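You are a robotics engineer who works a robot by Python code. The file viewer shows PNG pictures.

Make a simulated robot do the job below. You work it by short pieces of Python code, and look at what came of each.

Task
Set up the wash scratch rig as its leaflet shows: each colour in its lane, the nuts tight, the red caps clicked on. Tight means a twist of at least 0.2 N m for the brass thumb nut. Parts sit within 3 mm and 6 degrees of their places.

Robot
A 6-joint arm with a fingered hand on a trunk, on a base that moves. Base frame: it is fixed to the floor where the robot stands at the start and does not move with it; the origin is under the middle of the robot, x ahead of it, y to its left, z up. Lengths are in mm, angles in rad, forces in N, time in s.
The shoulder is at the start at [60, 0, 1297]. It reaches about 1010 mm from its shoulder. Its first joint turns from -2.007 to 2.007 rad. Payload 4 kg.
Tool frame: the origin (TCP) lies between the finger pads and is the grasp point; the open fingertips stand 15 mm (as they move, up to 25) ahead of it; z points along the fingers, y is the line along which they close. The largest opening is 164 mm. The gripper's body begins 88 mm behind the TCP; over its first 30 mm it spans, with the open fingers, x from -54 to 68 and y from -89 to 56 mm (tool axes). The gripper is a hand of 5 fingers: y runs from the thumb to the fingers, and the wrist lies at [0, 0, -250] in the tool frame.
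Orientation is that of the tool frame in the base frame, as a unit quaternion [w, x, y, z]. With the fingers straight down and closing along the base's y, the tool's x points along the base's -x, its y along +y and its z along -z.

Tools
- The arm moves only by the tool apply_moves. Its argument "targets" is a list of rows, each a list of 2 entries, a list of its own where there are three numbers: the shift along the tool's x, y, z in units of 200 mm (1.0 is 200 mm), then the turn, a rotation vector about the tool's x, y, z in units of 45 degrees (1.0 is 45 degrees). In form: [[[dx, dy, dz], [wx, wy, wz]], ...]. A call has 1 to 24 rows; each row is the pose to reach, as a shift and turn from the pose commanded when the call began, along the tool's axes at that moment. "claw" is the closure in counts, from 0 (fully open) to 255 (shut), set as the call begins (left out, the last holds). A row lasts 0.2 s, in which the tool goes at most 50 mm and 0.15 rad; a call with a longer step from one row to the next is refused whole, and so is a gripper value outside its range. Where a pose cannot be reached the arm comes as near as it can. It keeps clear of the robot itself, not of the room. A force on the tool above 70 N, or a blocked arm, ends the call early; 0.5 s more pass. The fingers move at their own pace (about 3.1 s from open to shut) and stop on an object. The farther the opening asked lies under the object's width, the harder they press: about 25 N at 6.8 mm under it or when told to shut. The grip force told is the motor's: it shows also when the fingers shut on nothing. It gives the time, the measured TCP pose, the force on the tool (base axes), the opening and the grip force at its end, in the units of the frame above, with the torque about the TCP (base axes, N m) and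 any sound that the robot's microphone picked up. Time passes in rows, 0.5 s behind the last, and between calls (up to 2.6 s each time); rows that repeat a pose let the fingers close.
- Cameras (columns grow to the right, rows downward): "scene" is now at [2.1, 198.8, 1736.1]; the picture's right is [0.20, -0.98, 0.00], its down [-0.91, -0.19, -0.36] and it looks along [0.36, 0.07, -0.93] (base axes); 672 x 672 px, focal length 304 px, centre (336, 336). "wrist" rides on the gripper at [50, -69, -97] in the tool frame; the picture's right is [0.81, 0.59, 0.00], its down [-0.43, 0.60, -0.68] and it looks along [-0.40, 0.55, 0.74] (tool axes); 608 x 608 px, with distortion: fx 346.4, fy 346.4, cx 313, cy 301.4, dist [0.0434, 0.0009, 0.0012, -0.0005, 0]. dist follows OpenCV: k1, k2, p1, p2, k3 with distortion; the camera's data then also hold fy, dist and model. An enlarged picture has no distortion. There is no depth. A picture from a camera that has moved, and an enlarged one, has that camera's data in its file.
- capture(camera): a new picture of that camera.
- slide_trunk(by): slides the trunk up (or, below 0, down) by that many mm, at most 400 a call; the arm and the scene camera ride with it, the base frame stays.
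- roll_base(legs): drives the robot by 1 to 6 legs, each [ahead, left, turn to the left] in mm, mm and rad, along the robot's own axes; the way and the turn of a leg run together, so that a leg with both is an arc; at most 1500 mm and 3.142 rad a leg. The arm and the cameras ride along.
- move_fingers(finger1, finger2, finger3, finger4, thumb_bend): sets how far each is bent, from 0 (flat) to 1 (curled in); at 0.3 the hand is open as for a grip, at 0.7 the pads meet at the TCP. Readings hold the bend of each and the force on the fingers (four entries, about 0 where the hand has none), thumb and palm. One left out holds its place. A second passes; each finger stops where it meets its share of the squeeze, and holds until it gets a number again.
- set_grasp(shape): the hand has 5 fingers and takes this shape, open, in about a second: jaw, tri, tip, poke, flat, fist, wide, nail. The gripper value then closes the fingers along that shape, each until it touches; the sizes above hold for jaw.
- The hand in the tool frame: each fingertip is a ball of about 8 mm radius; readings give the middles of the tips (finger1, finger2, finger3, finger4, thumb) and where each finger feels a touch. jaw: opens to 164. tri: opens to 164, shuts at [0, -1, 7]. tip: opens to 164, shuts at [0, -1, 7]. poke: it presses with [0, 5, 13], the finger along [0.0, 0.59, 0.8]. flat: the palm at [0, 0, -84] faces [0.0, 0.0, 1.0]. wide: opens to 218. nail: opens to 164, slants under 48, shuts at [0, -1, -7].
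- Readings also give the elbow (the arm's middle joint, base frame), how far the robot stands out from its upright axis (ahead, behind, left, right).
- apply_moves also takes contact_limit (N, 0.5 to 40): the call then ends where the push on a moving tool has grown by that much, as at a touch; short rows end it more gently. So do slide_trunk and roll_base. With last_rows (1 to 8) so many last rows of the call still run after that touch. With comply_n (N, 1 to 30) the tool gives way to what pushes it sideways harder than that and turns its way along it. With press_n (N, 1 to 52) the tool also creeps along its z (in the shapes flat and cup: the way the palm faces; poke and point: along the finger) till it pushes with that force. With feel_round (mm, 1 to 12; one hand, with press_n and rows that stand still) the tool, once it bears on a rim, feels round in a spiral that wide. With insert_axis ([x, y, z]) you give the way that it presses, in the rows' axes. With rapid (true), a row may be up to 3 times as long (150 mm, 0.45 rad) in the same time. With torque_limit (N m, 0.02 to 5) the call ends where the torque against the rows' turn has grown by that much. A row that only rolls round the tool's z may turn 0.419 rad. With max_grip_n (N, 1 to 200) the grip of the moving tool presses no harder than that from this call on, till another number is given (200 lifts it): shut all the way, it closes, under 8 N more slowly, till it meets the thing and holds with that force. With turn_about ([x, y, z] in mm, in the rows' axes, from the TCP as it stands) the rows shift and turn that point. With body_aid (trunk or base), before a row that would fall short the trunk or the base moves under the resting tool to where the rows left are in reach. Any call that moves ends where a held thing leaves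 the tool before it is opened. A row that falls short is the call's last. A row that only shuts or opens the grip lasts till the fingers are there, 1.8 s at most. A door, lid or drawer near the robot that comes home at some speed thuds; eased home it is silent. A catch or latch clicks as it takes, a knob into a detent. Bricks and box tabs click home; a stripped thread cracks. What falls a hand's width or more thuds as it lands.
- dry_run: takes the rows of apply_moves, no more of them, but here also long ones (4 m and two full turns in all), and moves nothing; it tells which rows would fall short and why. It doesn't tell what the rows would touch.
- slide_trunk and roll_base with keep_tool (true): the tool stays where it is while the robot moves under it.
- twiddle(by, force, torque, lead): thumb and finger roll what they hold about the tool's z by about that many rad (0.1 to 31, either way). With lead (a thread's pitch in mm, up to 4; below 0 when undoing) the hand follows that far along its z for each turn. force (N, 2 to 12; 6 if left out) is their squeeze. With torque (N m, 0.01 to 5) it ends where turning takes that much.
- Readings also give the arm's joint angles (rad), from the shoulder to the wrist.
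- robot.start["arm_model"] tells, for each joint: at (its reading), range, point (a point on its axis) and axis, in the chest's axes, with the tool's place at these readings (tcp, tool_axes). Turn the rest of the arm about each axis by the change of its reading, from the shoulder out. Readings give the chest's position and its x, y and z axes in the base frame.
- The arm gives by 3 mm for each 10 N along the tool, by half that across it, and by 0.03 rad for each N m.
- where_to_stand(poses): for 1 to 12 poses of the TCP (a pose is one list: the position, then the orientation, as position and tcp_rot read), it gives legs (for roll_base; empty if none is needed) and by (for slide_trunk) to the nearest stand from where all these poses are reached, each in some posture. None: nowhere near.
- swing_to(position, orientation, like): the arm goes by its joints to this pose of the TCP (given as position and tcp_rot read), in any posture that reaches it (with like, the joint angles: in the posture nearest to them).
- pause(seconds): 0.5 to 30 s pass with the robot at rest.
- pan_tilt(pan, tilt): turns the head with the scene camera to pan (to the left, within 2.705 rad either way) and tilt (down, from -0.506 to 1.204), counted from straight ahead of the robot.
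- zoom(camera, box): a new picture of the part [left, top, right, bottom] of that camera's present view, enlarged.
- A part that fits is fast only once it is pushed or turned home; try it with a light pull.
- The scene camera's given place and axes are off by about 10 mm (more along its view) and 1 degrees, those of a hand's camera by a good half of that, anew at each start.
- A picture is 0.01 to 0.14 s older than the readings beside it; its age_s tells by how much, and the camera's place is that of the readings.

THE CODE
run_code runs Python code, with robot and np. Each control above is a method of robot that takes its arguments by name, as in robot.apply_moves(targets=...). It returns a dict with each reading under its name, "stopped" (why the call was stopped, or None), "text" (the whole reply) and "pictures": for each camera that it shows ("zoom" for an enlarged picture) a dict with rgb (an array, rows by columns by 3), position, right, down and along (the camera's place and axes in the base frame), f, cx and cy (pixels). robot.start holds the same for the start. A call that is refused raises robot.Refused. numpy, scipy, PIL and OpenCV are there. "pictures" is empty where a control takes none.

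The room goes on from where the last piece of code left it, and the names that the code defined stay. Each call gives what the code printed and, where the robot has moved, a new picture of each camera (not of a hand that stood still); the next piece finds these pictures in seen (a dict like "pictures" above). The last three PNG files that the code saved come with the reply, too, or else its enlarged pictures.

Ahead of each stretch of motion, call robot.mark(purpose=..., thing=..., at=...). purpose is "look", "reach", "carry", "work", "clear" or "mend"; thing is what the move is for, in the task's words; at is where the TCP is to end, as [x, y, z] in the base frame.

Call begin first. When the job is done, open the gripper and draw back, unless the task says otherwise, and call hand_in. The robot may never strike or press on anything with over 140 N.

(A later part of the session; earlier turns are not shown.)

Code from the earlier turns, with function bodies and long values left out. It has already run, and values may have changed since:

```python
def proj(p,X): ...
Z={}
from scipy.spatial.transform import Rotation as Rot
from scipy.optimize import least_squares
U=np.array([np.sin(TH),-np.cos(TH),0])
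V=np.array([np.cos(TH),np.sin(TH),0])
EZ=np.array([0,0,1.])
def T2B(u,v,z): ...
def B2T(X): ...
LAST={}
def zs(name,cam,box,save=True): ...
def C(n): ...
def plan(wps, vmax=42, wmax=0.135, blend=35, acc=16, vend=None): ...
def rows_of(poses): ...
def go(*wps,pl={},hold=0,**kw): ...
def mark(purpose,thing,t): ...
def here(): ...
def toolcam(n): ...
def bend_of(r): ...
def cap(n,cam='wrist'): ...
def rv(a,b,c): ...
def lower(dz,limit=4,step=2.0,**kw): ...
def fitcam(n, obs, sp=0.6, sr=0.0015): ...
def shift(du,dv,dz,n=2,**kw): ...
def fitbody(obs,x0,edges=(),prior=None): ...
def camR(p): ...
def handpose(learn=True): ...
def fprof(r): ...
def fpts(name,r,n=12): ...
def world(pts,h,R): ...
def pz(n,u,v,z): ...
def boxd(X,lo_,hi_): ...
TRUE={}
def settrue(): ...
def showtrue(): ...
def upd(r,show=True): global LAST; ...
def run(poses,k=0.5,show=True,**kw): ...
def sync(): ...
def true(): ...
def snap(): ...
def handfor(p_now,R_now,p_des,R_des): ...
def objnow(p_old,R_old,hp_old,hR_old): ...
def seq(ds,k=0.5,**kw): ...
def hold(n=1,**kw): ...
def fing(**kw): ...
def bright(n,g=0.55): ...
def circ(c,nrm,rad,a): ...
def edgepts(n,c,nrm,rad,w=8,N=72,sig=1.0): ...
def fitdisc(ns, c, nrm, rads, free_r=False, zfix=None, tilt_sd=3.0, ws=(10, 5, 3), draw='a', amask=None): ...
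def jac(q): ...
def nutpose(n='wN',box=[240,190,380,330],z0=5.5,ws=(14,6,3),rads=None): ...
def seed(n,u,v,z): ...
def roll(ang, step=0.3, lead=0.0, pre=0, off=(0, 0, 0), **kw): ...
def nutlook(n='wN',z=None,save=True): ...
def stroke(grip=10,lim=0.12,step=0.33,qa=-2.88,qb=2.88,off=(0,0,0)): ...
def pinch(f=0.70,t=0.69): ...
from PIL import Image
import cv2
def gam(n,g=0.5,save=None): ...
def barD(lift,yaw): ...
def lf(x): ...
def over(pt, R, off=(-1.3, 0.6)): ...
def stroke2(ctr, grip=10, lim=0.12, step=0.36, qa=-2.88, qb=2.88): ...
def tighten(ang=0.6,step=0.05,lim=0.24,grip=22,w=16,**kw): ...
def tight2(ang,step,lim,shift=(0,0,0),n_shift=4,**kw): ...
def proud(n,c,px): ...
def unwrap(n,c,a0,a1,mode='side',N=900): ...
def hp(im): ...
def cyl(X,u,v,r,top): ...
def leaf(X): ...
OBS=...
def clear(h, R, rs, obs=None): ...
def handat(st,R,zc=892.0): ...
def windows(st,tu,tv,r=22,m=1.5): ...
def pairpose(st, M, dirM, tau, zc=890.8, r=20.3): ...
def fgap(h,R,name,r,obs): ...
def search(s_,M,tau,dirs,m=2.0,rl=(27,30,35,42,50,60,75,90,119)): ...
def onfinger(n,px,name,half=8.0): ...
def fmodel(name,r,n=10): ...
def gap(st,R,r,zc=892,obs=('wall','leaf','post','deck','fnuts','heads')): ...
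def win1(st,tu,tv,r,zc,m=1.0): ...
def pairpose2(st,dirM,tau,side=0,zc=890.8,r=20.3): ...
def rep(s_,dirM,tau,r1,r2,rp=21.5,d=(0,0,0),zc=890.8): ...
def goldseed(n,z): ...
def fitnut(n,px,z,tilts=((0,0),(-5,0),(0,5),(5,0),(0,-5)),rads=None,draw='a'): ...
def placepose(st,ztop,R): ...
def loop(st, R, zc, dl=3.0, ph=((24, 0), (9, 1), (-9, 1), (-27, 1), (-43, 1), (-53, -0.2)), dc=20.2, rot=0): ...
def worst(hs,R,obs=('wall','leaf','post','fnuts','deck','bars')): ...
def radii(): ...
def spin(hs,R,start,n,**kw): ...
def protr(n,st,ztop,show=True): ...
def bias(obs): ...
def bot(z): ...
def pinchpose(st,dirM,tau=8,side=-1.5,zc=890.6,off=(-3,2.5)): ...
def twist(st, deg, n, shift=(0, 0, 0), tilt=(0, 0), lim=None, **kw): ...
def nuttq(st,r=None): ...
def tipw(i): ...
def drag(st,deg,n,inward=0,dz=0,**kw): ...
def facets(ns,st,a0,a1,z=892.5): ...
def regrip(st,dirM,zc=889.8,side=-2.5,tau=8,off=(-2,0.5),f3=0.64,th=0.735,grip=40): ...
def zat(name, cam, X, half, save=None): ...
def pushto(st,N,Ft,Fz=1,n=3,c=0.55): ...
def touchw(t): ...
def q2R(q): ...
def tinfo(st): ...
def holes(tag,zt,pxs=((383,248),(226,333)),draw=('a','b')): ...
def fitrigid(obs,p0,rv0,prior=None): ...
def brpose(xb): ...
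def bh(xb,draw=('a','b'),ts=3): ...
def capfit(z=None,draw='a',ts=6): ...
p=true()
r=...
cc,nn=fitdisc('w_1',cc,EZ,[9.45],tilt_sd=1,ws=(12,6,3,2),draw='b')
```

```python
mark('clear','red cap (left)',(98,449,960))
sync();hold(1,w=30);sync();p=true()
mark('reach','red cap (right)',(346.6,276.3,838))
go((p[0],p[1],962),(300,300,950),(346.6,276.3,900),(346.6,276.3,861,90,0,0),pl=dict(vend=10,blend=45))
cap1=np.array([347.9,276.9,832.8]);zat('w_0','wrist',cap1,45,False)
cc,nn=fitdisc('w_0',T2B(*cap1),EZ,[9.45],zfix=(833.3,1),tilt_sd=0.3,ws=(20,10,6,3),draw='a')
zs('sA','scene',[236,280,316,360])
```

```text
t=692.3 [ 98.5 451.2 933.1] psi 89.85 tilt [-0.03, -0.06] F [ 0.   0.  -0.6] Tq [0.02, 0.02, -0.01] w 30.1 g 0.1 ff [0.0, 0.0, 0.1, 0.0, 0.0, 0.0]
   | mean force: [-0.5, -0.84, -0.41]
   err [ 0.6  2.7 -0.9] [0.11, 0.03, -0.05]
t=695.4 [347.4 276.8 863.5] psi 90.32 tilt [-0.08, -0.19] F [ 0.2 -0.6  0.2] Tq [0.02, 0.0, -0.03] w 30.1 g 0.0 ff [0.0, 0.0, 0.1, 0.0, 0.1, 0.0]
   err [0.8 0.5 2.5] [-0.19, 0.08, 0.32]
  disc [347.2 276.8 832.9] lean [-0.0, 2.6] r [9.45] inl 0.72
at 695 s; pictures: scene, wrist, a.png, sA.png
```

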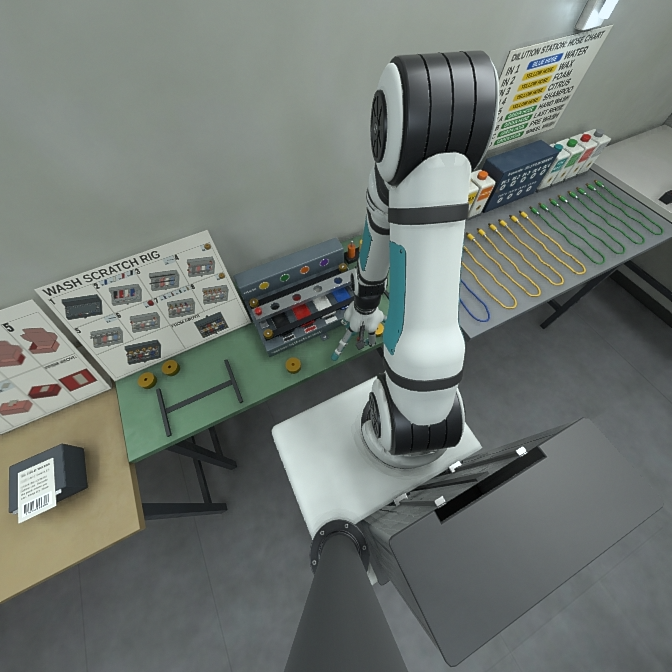

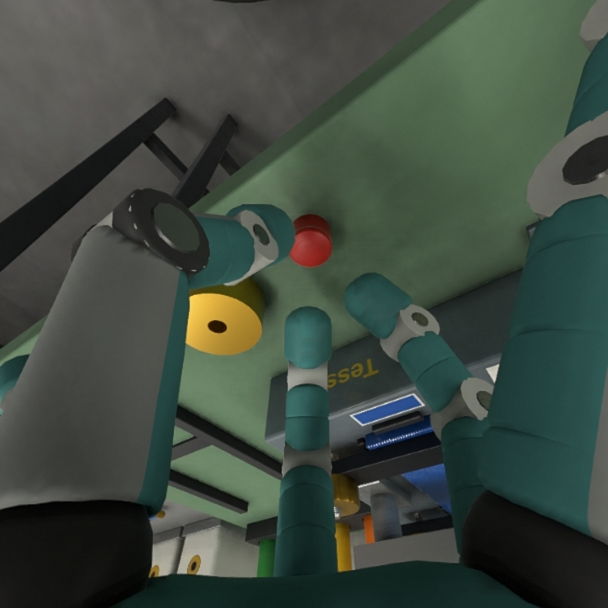

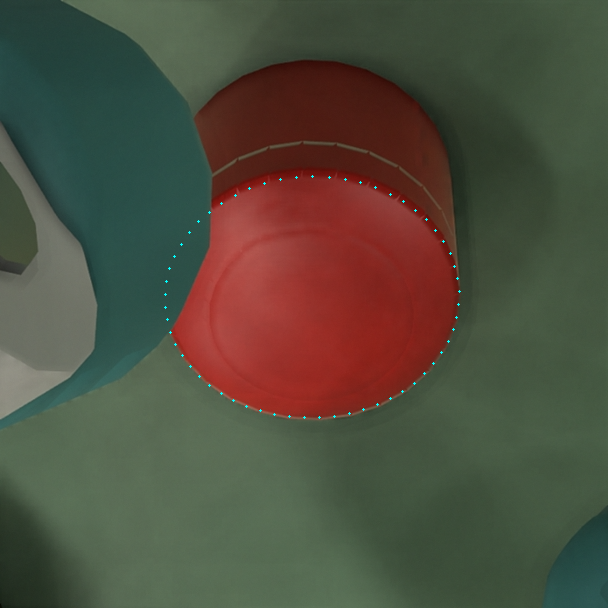

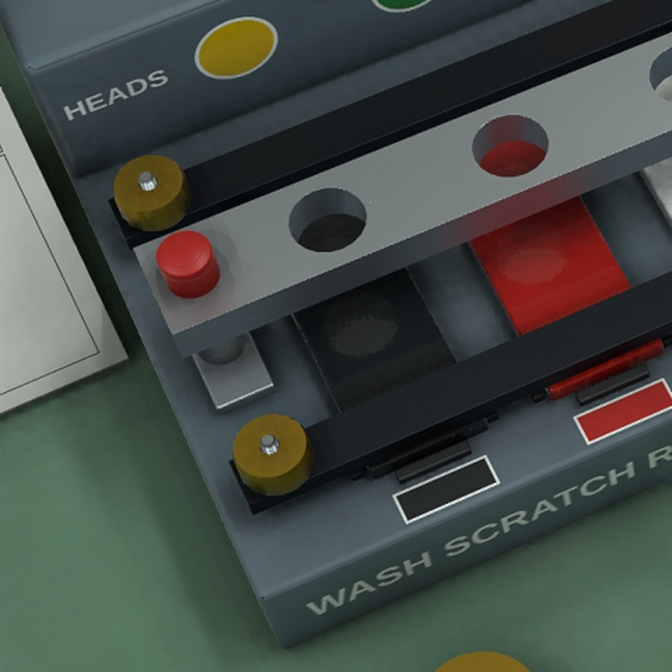

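```python
sync();go((346.1,276.2,848,90,0,0),(346.1,276.2,838.3),pl=dict(vmax=10,vend=3),contact_limit=3,k=0)
sync();hold(1,w=14,max_grip_n=10);print(LAST['fingertips']);sync();c,n_,t=capfit(5,ts=2)
```

```text
t=697.8 [345.2 275.3 836.1] psi 89.83 tilt [0.17, 0.17] F [-0.1  0.8 -0.9] Tq [0.01, -0.01, 0.01] w 30.1 g 0.0 ff [0.0, 0.1, 0.0, 0.0, 0.0, 0.0]
   err [-0.9 -0.9 -2.2] [0.17, -0.17, -0.17]
t=699.1 [345.3 275.6 836.1] psi 89.85 tilt [0.17, 0.18] F [ 0.  -0.2 -0.8] Tq [0.03, -0.01, 0.01] w 16.7 g 9.4 ff [0.0, 4.2, 5.5, 0.0, 8.1, 0.0]
   | mean force: [0.26, -0.16, -0.07]
   | touch: [-, [4.5, 7.2, 4.8], [-6.3, 8.4, 6.5], -, [-0.9, -9.6, 4.9]]
   err [0.1 0.2 0. ] [0.02, -0.0, 0.02]
[[99.0, -31.6, -0.2], [8.8, 11.8, 5.5], [-9.1, 13.5, 6.3], [-103.7, -34.2, -2.4], [0.9, -14.9, 5.3]]
  disc [343.9 273.  836.4] lean [-2.1, -5.7] r [9.45] inl 0.53
   in tool [ 1.3 -2.6 -0.3]
at 699 s; pictures: scene, wrist, a.png
```

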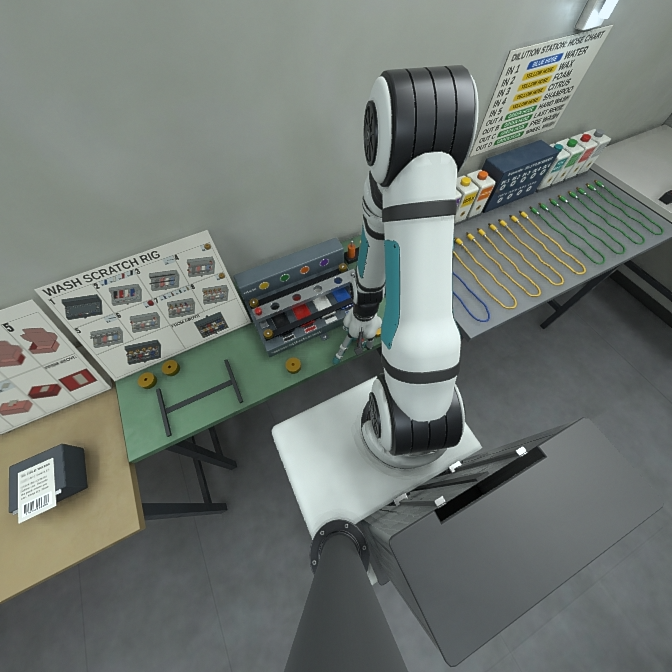

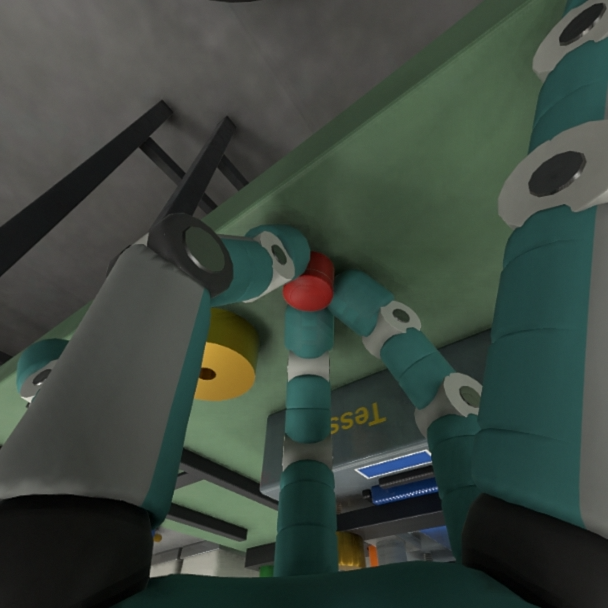

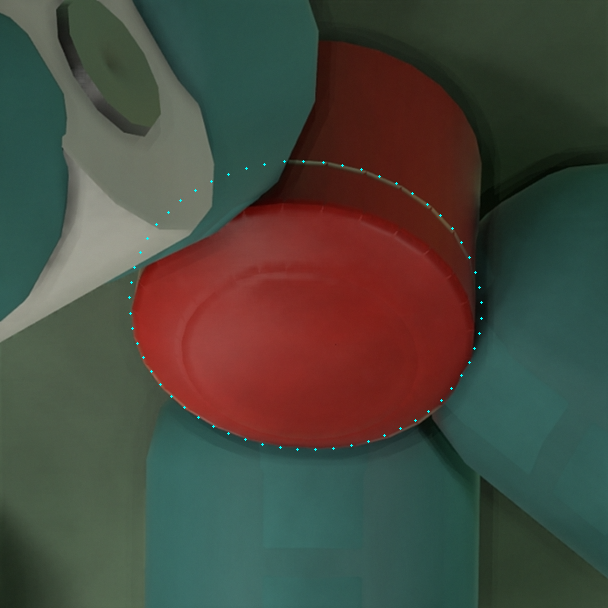

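```python
mark('carry','red cap (right)',(408,452.3,934))
go((346,278,870),(375,340,965),(408.2,452.3,972),(408.2,452.3,961,90,0,0),pl=dict(vend=6,blend=45,acc=12));print(LAST['fingertips'])
def capfit(z,draw='a',ts=6,ws=(8,5,3,2),o=(-1,0.6)):
    X=true()+B2T(TRUE['R']@np.array([o[0],o[1],z]));zat('w_0','wrist',X,45,False)
    cc,nn=fitdisc('w_0',T2B(*X),-TRUE['R'][:,2],[9.45],tilt_sd=ts,ws=ws,draw=draw);t=TRUE['R'].T@(cc-TRUE['p']);print('   in tool',t);return B2T(cc),B2T(nn),t
c,n_,t=capfit(2.5)
zat('w_1','wrist',(409.2,452.9,928),45,'w_1')
```

```text
t=701.7 [408.  452.3 962.4] psi 89.89 tilt [0.09, 0.17] F [ 0.2  0.1 -0.2] Tq [0.01, -0.01, -0.02] w 16.4 g 8.4 ff [0.1, 3.4, 5.2, 0.0, 7.0, 0.0]
   | touch: [-, [5.0, 7.4, 4.0], [-6.1, 8.1, 6.7], -, [-1.0, -9.6, 4.9]]
   err [-0.2  0.   1.4] [0.17, -0.09, -0.11]
[[94.9, -31.1, 3.3], [8.2, 11.7, 5.2], [-9.4, 12.9, 6.5], [-88.9, -28.8, 4.9], [0.9, -14.9, 5.3]]
  disc [408.8 451.9 960.7] lean [4.8, -1.1] r [9.45] inl 0.74
   in tool [-0.8 -0.4  1.7]
at 702 s; pictures: scene, wrist, a.png, w_1.png
```

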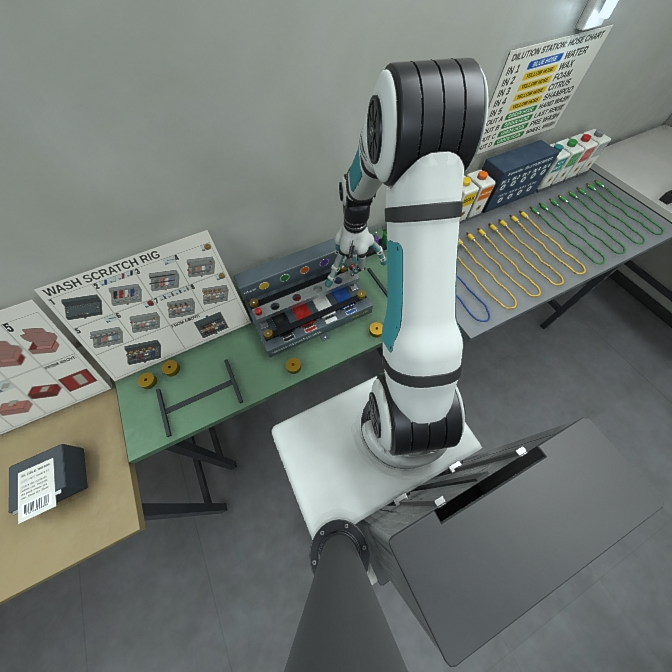

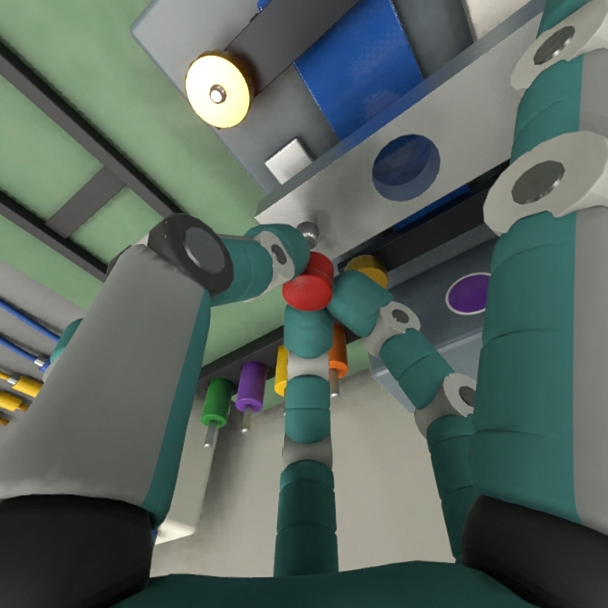

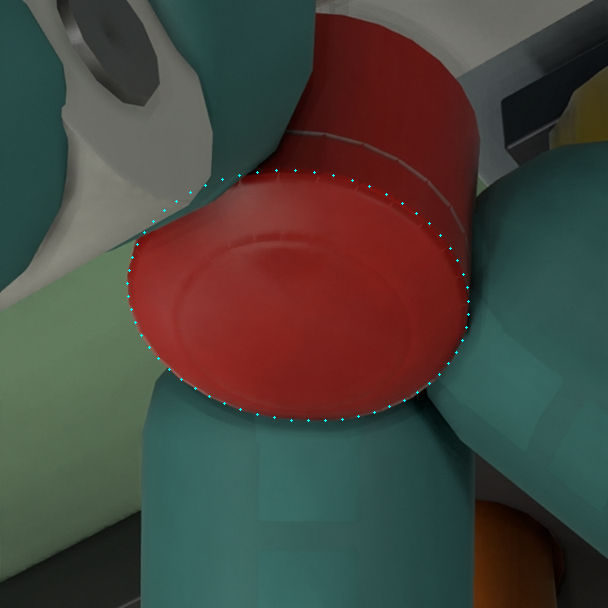

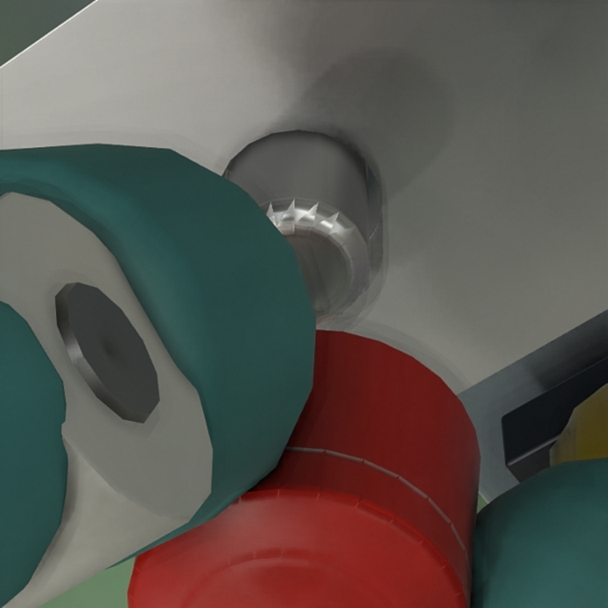

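```python
def fitrings(n,c,nrm,rings,ws=(8,5,3,2),ts=8,draw='a',zfix=None):
    # rings: (radius, depth below the top, its sd, only the near arc?)
    c=T2B(*c);n0=T2B(*nrm);x=np.r_[c,0,0,[r[1] for r in rings]];cs=C(n);cp=np.array(cs['position'])
    for w in ws:
        nn=n0+x[3]*U+x[4]*V;nn/=np.linalg.norm(nn);E=[]
        for i,r in enumerate(rings):
            cc=x[:3]-x[5+i]*nn;e=edgepts(n,cc,nn,r[0],w)
            if len(e) and r[3]:
                X=circ(cc,nn,r[0],e[:,0]);e=e[((X-cc)@(cp-cc))>0.25*r[0]*np.linalg.norm(np.cross(cp-cc,nn))]
            E.append(e)
        def f(x):
            nn=n0+x[3]*U+x[4]*V;nn=nn/np.linalg.norm(nn);o=[x[3:5]/np.radians(ts)*2,[(x[5+i]-r[1])/r[2]*2 for i,r in enumerate(rings)]]
            if zfix: o.append([(x[2]-zfix[0])/zfix[1]*3])
            for i,(r,e) in enumerate(zip(rings,E)):
                if len(e): o.append(((proj(cs,circ(x[:3]-x[5+i]*nn,nn,r[0],e[:,0]))-e[:,1:3])*e[:,3:5]).sum(1))
            return np.concatenate(o)
        so=least_squares(f,x,loss='cauchy',f_scale=max(0.7,w/5),x_scale=np.r_[1,1,1,.02,.02,np.ones(len(rings))]);x=so.x
    nn=n0+x[3]*U+x[4]*V;nn/=np.linalg.norm(nn);im=Z[n]['rgb'].copy()
    for i,r in enumerate(rings):
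        for q in proj(cs,circ(x[:3]-x[5+i]*nn,nn,r[0],np.linspace(0,6.283,60))): cv2.circle(im,(int(round(q[0])),int(round(q[1]))),1,(0,255,255),-1)
    if draw: Image.fromarray(im).save(draw+'.png')
    print('  rings',B2T(x[:3]),'lean',np.round(np.degrees(B2T(nn)[:2]),1).tolist(),'depths',np.round(x[5:],1).tolist(),'inl %.2f'%np.mean(np.abs(so.fun)<1.2));return B2T(x[:3]),B2T(nn),x[5:]
cc,nn,dp=fitrings('w_0',c,n_,[(9.45,0,0.01,False),(9.65,3.2,1,True),(9.65,13.2,1.5,True)],ws=(12,8,5,3,2))
pp,_,_=fitrings('w_1',(409.2,452.9,924),(0,0,1),[(3.65,0,0.01,False),(4.85,1.2,0.2,True)],ws=(14,8,5,3),ts=0.1,draw='b',zfix=(924,0.7))
zat('w_2','wrist',(409.3,390.5,892.3),55,False)
cn,_=fitdisc('w_2',T2B(409.3,390.5,892.3),EZ,[12.58],zfix=(892.3,1),tilt_sd=0.3,ws=(15,8,4,2),draw=None)
```

```text
rings [409.4 452.6 960. ] lean [6.2, -0.3] depths [-0.0, 3.7, 14.0] inl 0.75
  rings [409.9 452.8 924. ] lean [-0.0, -0.0] depths [-0.0, 0.1] inl 0.58
  disc [410.  389.8 892.8] lean [-0.0, -0.0] r [12.58] inl 0.99
at 702 s; pictures: a.png, b.png
```

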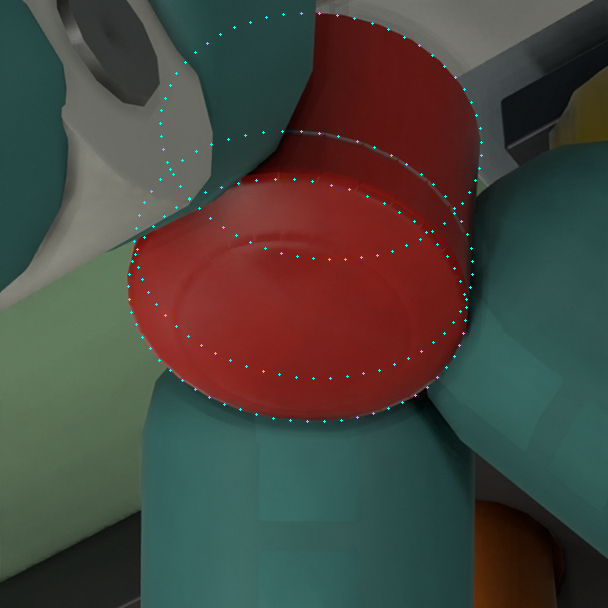

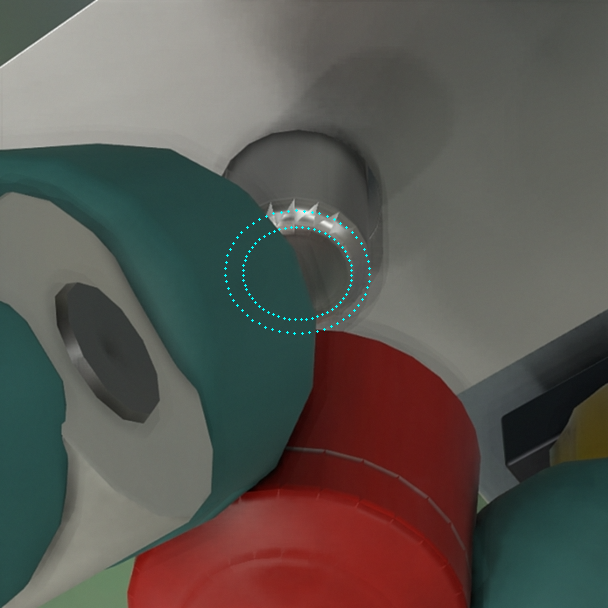

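```python
def upright(nn,frac=1.0,yaw=0):
    ax=np.cross(nn,[0,0,1.]);return Rot.from_rotvec([0,0,np.radians(yaw)]).as_matrix()@Rot.from_rotvec(ax/np.linalg.norm(ax)*np.arcsin(np.linalg.norm(ax))*frac).as_matrix()
sync();mouth=cc-14*nn;D=upright(nn,0.9,6)
h,R=handfor(mouth,np.eye(3),(409.7,452.5,928),D);print(h)
go((*h,R),pl=dict(vmax=8,wmax=0.04,vend=3),k=0.5)
zat('w_0','wrist',(409.7,452.5,940),45,False)
cc,nn,dp=fitrings('w_0',true()+B2T(TRUE['R']@np.array([-1.3,0.3,2.4])),(0.01,0,1),[(9.45,0,0.01,False),(9.65,3.7,0.3,True),(9.65,14,0.3,True)],ws=(12,8,5,3,2));print('mouth',cc-14*nn)
zat('w_2','wrist',(409.3,390.5,892.3),55,False)
cn,_=fitdisc('w_2',T2B(409.3,390.5,892.3),EZ,[12.58],zfix=(892.3,1),tilt_sd=0.3,ws=(15,8,4,2),draw=None)
```

```text
[408.3 452.1 944.2]
t=702.9 [408.6 451.3 944.7] psi 95.89 tilt [5.32, 0.31] F [-0.   0.4  0.4] Tq [-0.0, -0.01, 0.0] w 16.4 g 9.0 ff [0.0, 3.5, 5.2, 0.0, 7.1, 0.1]
   | touch: [-, [5.1, 6.4, 4.1], [-6.4, 7.9, 6.1], -, [-0.5, -8.5, 4.4]]
   err [ 0.4 -0.8  0.4] [-0.17, 0.37, -0.0]
  rings [410.2 451.7 942.5] lean [1.3, 0.2] depths [-0.0, 3.8, 14.0] inl 0.82
mouth [409.9 451.7 928.5]
  disc [410.  390.2 892.9] lean [-0.1, 0.0] r [12.58] inl 0.99
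at 703 s; pictures: scene, wrist, a.png
```

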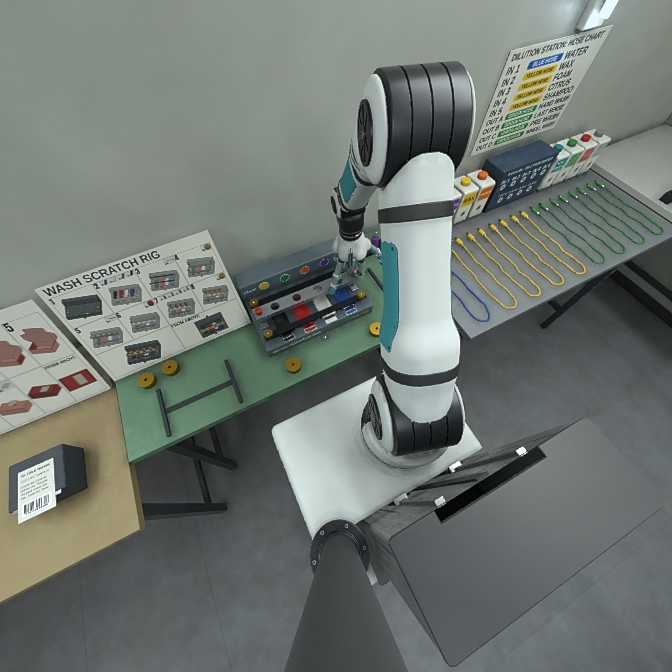

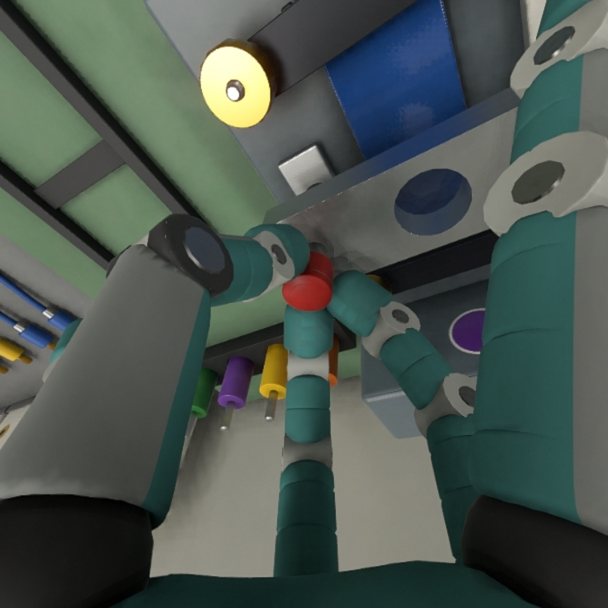

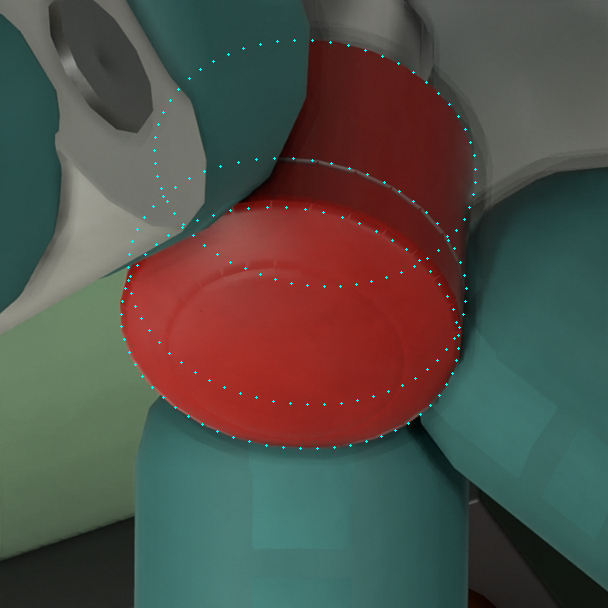

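```python
sync();seq([(-0.1,1.0,-1.5),(-0.1,1.0,-4),(-0.1,1.0,-6.5),(-0.1,1.0,-9),(-0.1,1.0,-11.5)],k=0,contact_limit=4);print(LAST['fingertips'])
zat('w_0','wrist',(409.7,452.5,932),45,False)
cc,nn,dp=fitrings('w_0',true()+B2T(TRUE['R']@np.array([-1.3,0.3,2.2])),(0.01,0,1),[(9.45,0,0.01,False),(9.65,3.7,0.3,True),(9.65,14,0.3,True)],ws=(12,8,5,3,2));print('mouth',cc-14*nn)
```

```text
t=704.3 [409.2 452.9 932.9] psi 95.94 tilt [5.37, 0.31] F [-1.9 -1.   0.6] Tq [0.01, -0.0, 0.01] w 16.4 g 9.3 ff [0.1, 3.7, 4.4, 0.0, 7.7, 0.0]
   | touch: [-, [5.4, 7.3, 3.7], [-6.3, 8.1, 5.9], -, [-1.1, -10.3, 4.7]]
   err [ 0.7  0.6 -0.2] [-0.0, -0.05, 0.05]
[[94.9, -31.1, 3.3], [8.2, 11.7, 5.2], [-9.4, 12.9, 6.5], [-88.9, -28.8, 4.9], [0.9, -14.9, 5.3]]
  rings [410.2 452.6 931.4] lean [2.2, 0.1] depths [0.0, 3.2, 13.8] inl 0.79
mouth [409.7 452.6 917.4]
at 704 s; pictures: scene, wrist, a.png
```

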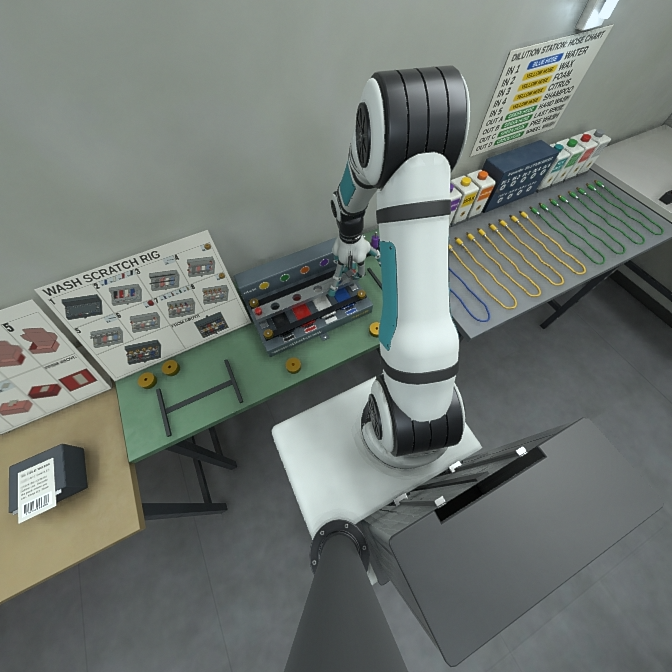

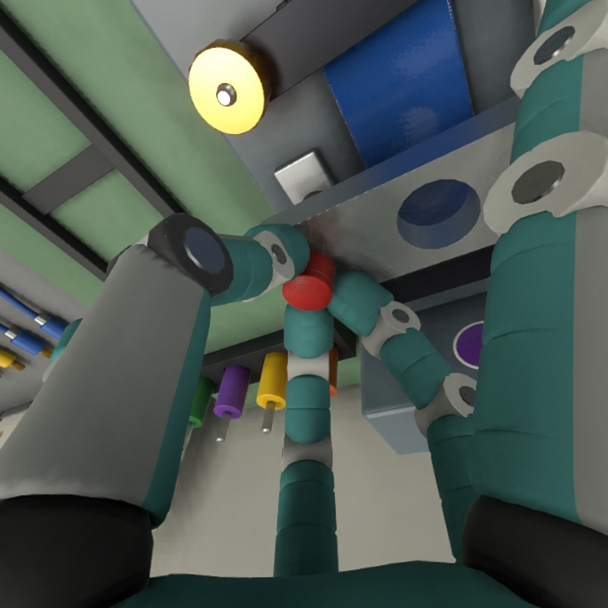

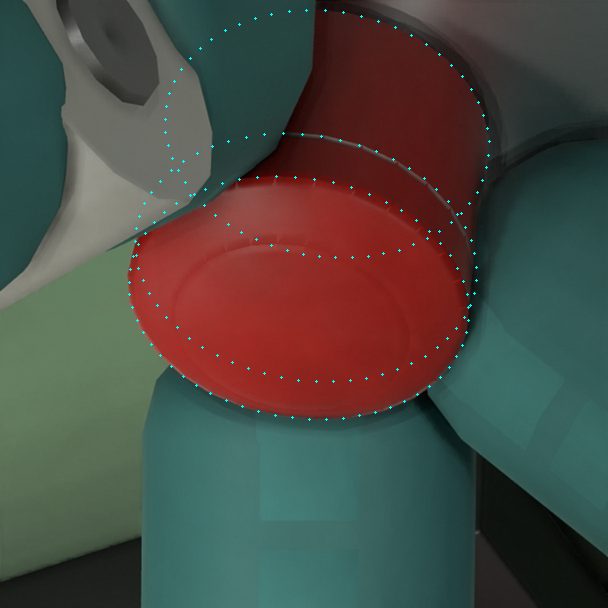

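```python
mark('work','red cap (right)',(408.7,449.3,944))
sync();hold(1,w=25);sync();p=true()
go((p[0],p[1],946),(408.8,449.6,954.5,92,0,0),pl=dict(vmax=15,vend=6,blend=4))
hold(1,claw=255,max_grip_n=10);print(LAST['fingertips']);sync();p=true();d=np.array([408.8,449.4])-p[:2];z0=p[2]-952
r=seq([(*d,-z0-x) for x in (1,3.5,6,8.5,11,13,15)],k=0,contact_limit=22);print(LAST['fingertips'])
zat('w_1','wrist',(409.5,452.6,924),50,'w_1')
```

```text
t=705.8 [410.9 452.1 933.2] psi 95.90 tilt [5.31, 0.34] F [-0.5  0.7  0. ] Tq [0.02, -0.01, -0.03] w 23.8 g 0.1 ff [0.0, 0.5, 0.0, 0.1, 0.1, 0.1]
   | mean force: [-0.98, -0.04, 0.42]
   | touch: [-, [14.4, 12.6, 16.1], -, -, -]
   err [ 1.7 -0.8  0.3] [0.03, 0.06, -0.04]
t=706.9 [407.3 449.8 952.7] psi 92.05 tilt [0.09, 0.03] F [ 0.6 -0.7  0.1] Tq [-0.01, 0.02, -0.01] w 25.1 g 0.1 ff [0.0, 0.0, 0.0, 0.0, 0.0, 0.0]
   err [-1.5  0.2 -1.8] [0.03, -0.09, 0.05]
t=708.4 [407.4 449.8 952.8] psi 92.06 tilt [0.09, 0.02] F [ 0.1  0.1 -0.6] Tq [-0.0, -0.01, -0.02] w 0.0 g 10.4 ff [0.0, 0.0, 0.0, 0.0, 0.0, 0.1]
   | mean force: [0.02, 0.14, 0.3]
   err [-0.6  0.1 -0.8] [0.01, -0.05, 0.04]
[[110.7, -35.7, -9.1], [5.8, 5.0, 7.7], [-6.3, 5.5, 9.2], [-107.4, -34.6, -6.4], [-0.2, -4.4, 5.3]]
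t=710.4 [408.8 453.3 948.3] psi 92.07 tilt [0.37, 0.65] F [ 0.2 -0.2  1.2] Tq [-0.01, 0.0, 0.02] w 0.0 g 10.3 ff [0.1, 0.0, 0.0, 0.1, 0.0, 0.1]
   | stopped in row 7: the force on the tool changed by as much as was asked; the commanded pose now lies on the row's line, as far along as the tool got
[[89.3, -29.1, 4.9], [6.5, 5.0, 6.9], [-6.6, 4.0, 9.5], [-94.0, -30.6, 2.2], [-0.2, -4.4, 5.3]]
at 710 s; pictures: scene, wrist, w_1.png
```

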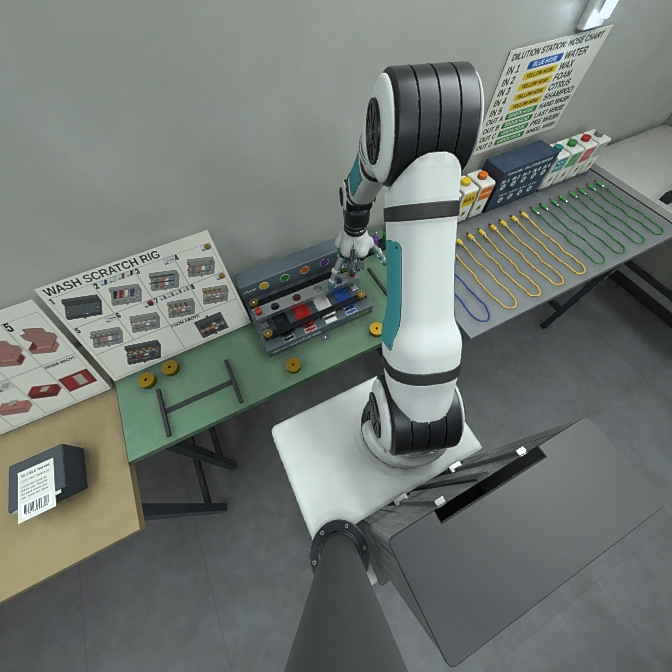

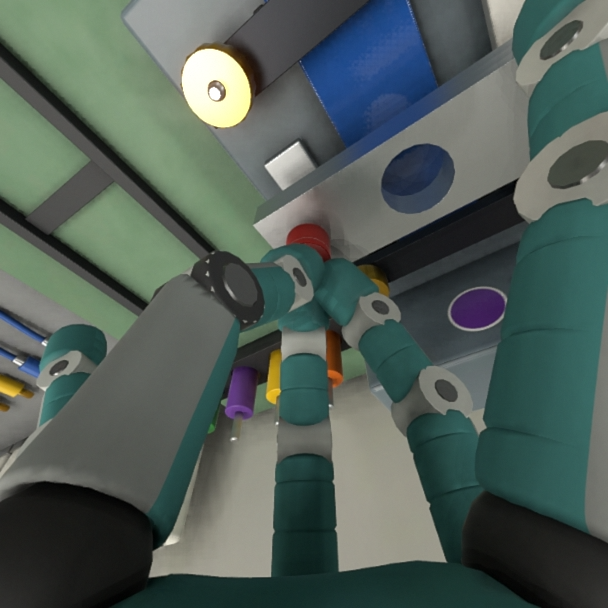

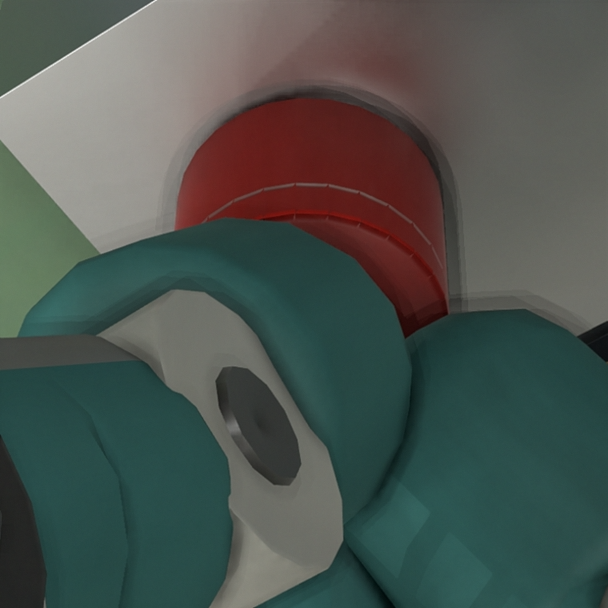

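```python
sync();r=seq([(0,-3.5,1.0),(0,-4.5,-2),(0,-5,-5),(0,-5.5,-8),(0,-5.5,-11),(0,-5.5,-13.5),(0,-5.5,-16)],k=0,contact_limit=32);print(LAST['fingertips'])
zat('w_1','wrist',(409.5,452.6,924),50,'w_1')
```

```text
t=712.1 [409.2 451.8 947.1] psi 91.99 tilt [0.55, 1.67] F [ 0.   5.4 31. ] Tq [0.18, 0.06, 0.01] w 0.0 g 10.3 ff [0.0, 31.7, 0.0, 0.0, 0.0, 0.0]
   | touch: [-, [3.6, 4.2, 12.2], -, -, -]
   | heard: snap
   err [ 0.4  4.  14.8] [1.02, -0.18, -0.08]
[[89.3, -29.1, 4.9], [5.5, 5.4, 6.5], [-6.7, 3.5, 9.8], [-88.8, -28.4, 5.1], [-0.2, -4.4, 5.3]]
at 712 s; pictures: scene, wrist, w_1.png
```

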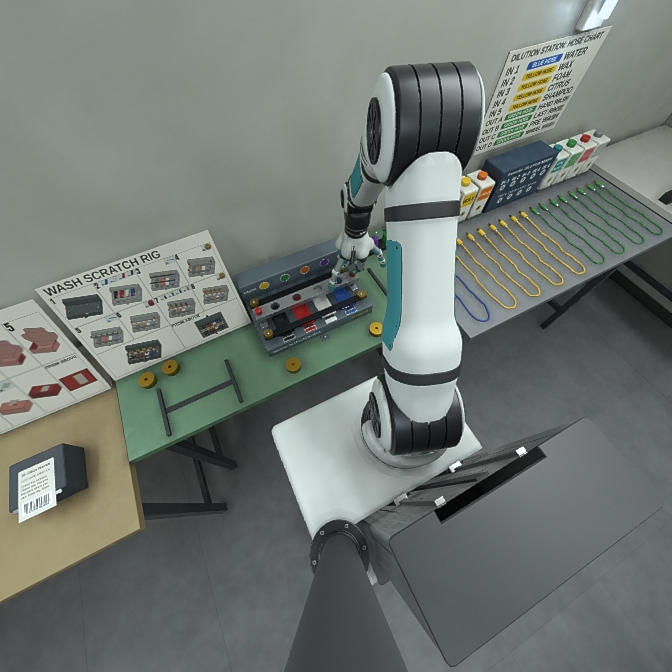

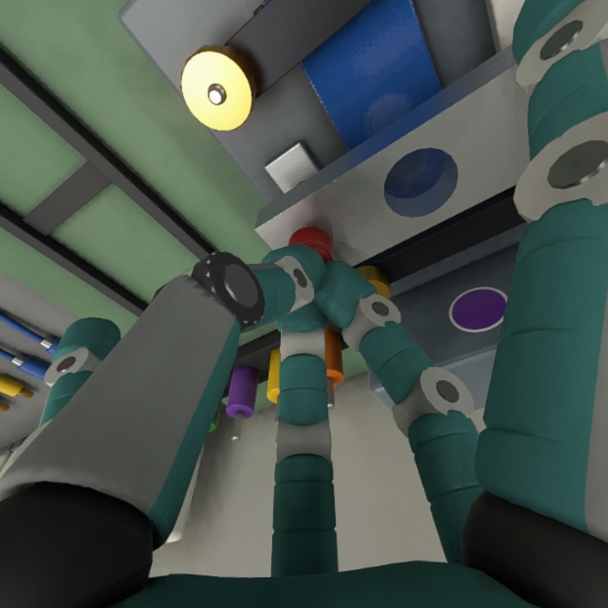

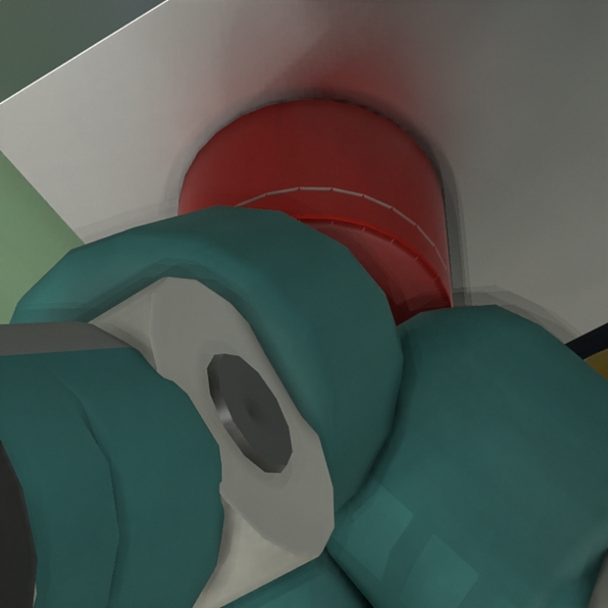

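```python
sync();seq([(0,2,8),(0,4,15),(0,4,17)],k=0);sync();hold(1,w=27);sync()
go((408.6,452.0,932.5,90,0,0),pl=dict(vmax=10,vend=4),contact_limit=3,k=0)
sync();hold(1,w=14,max_grip_n=9);sync();zat('w_0','wrist',(409.5,452.6,927),45,False)
cc,nn=fitdisc('w_0',T2B(409.5,452.6,928.7),EZ,[9.45],tilt_sd=1,ws=(8,5,3,2),draw='a')
seq([(0,0,1.5),(0,0,3),(0,0,3),(0,0,3)],k=0);zat('w_1','wrist',(409.5,452.6,927),45,False)
cc,nn=fitdisc('w_1',cc,EZ,[9.45],tilt_sd=1,ws=(8,5,3,2),draw='b')
```

```text
t=713.1 [410.1 452.1 951.2] psi 92.00 tilt [0.42, 0.65] F [-1.1  0.5 -0.4] Tq [0.02, -0.01, -0.01] w 0.0 g 10.3 ff [0.1, 0.0, 0.1, 0.0, 0.1, 0.0]
   err [  0.9  -3.7 -12.9] [-1.02, 0.13, 0.01]
t=714.2 [410.2 452.4 951.1] psi 91.99 tilt [0.42, 0.63] F [-0.5  0.7  0.5] Tq [0.03, 0.01, -0.02] w 26.3 g 0.0 ff [0.1, 0.0, 0.0, 0.0, 0.1, 0.0]
   | mean force: [-0.13, -0.14, 0.0]
   err [ 0.2  0.2 -0. ] [-0.01, 0.0, -0.0]
t=715.3 [407.3 453.5 932.9] psi 89.93 tilt [-0.19, 0.03] F [-0.7  0.5 -0.3] Tq [0.0, 0.03, 0.02] w 26.7 g 0.0 ff [0.1, 0.0, 0.0, 0.1, 0.0, 0.1]
   err [-1.3  1.5  0.4] [0.03, 0.19, -0.07]
t=716.6 [407.9 452.2 931.3] psi 90.02 tilt [-0.2, 0.09] F [ 0.4 -0.9 -1.4] Tq [-0.02, -0.03, 0.03] w 18.1 g 6.5 ff [0.0, 2.2, 2.6, 0.1, 4.3, 0.0]
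   | mean force: [-0.23, -0.24, -0.07]
   | touch: [-, [5.1, 7.2, 5.0], [-6.5, 7.8, 6.2], -, [-0.6, -9.8, 4.8]]
   err [ 0.6 -1.3 -1.5] [0.06, 0.01, 0.09]
  disc [409.9 452.3 928.8] lean [0.0, 1.7] r [9.45] inl 0.52
t=717.8 [407.4 452.8 933.7] psi 90.01 tilt [-0.21, 0.13] F [ 0.   0.8 -2.1] Tq [0.04, -0.02, 0.02] w 17.8 g 8.7 ff [0.0, 3.4, 3.6, 0.0, 5.8, 0.1]
   | mean force: [0.14, 0.63, -2.77]
   | touch: [-, [5.2, 7.0, 5.7], [-5.8, 7.8, 5.7], -, [0.1, -8.8, 5.7]]
   err [-0.5  0.6 -0.7] [0.04, 0.01, -0.01]
  disc [409.8 453.6 928. ] lean [1.0, 0.0] r [9.45] inl 0.71
at 718 s; pictures: scene, wrist, a.png, b.png
```

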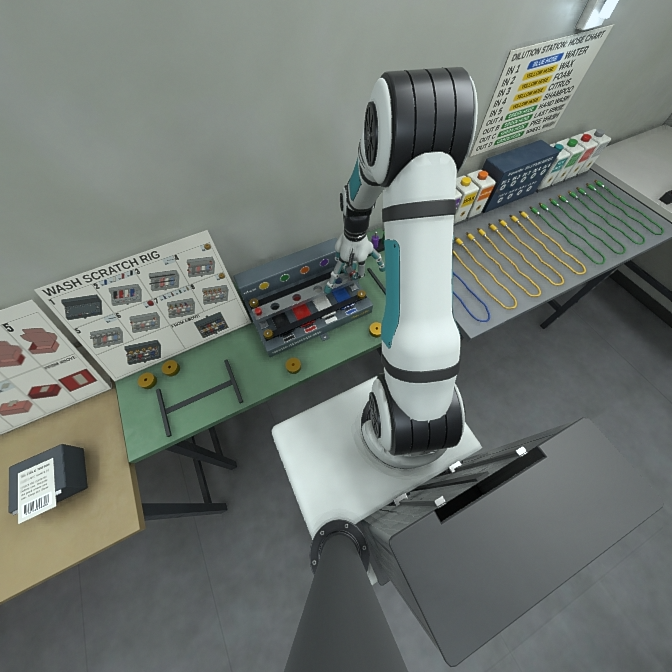

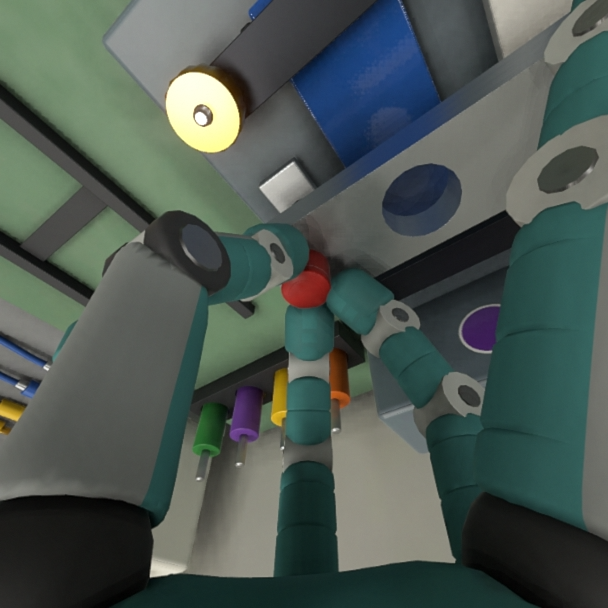

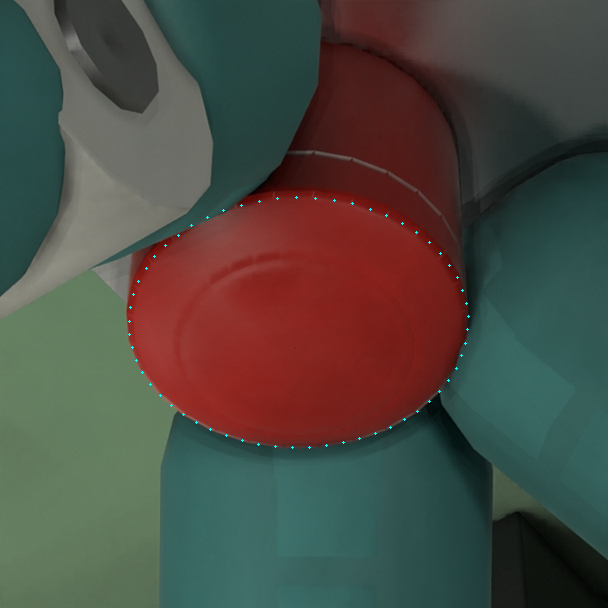

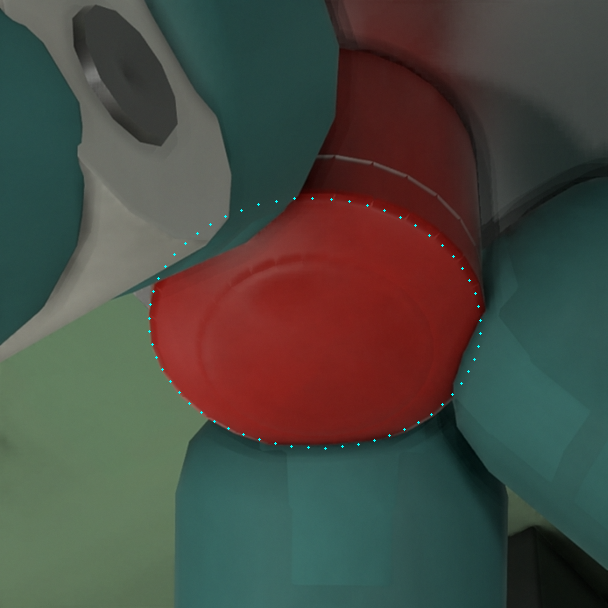

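```python
zs('w_0','wrist',[180,325,360,505],False);zs('sA','scene',[120,335,170,385],False);zs('sB','scene',[150,270,210,330],False)
Image.fromarray(np.hstack([Z['sA']['rgb'],Z['sB']['rgb']])).save('a.png');Image.fromarray(Z['w_0']['rgb']).save('b.png')
print({k:OBS[k] for k in OBS})
```

```text
{'wall': <function <lambda> at 0x7f8e4c107880>, 'leaf': <function leaf at 0x7f8e4c1077e0>, 'post': <function <lambda> at 0x7f8e4c1074c0>, 'bars': <function <lambda> at 0x7f8e4c106fc0>, 'deck': <function <lambda> at 0x7f8e4c1079c0>, 'fnuts': <function <lambda> at 0x7f8e4c107ce0>, 'heads': <function <lambda> at 0x7f8e4c107d80>}
at 718 s; pictures: a.png, b.png
```

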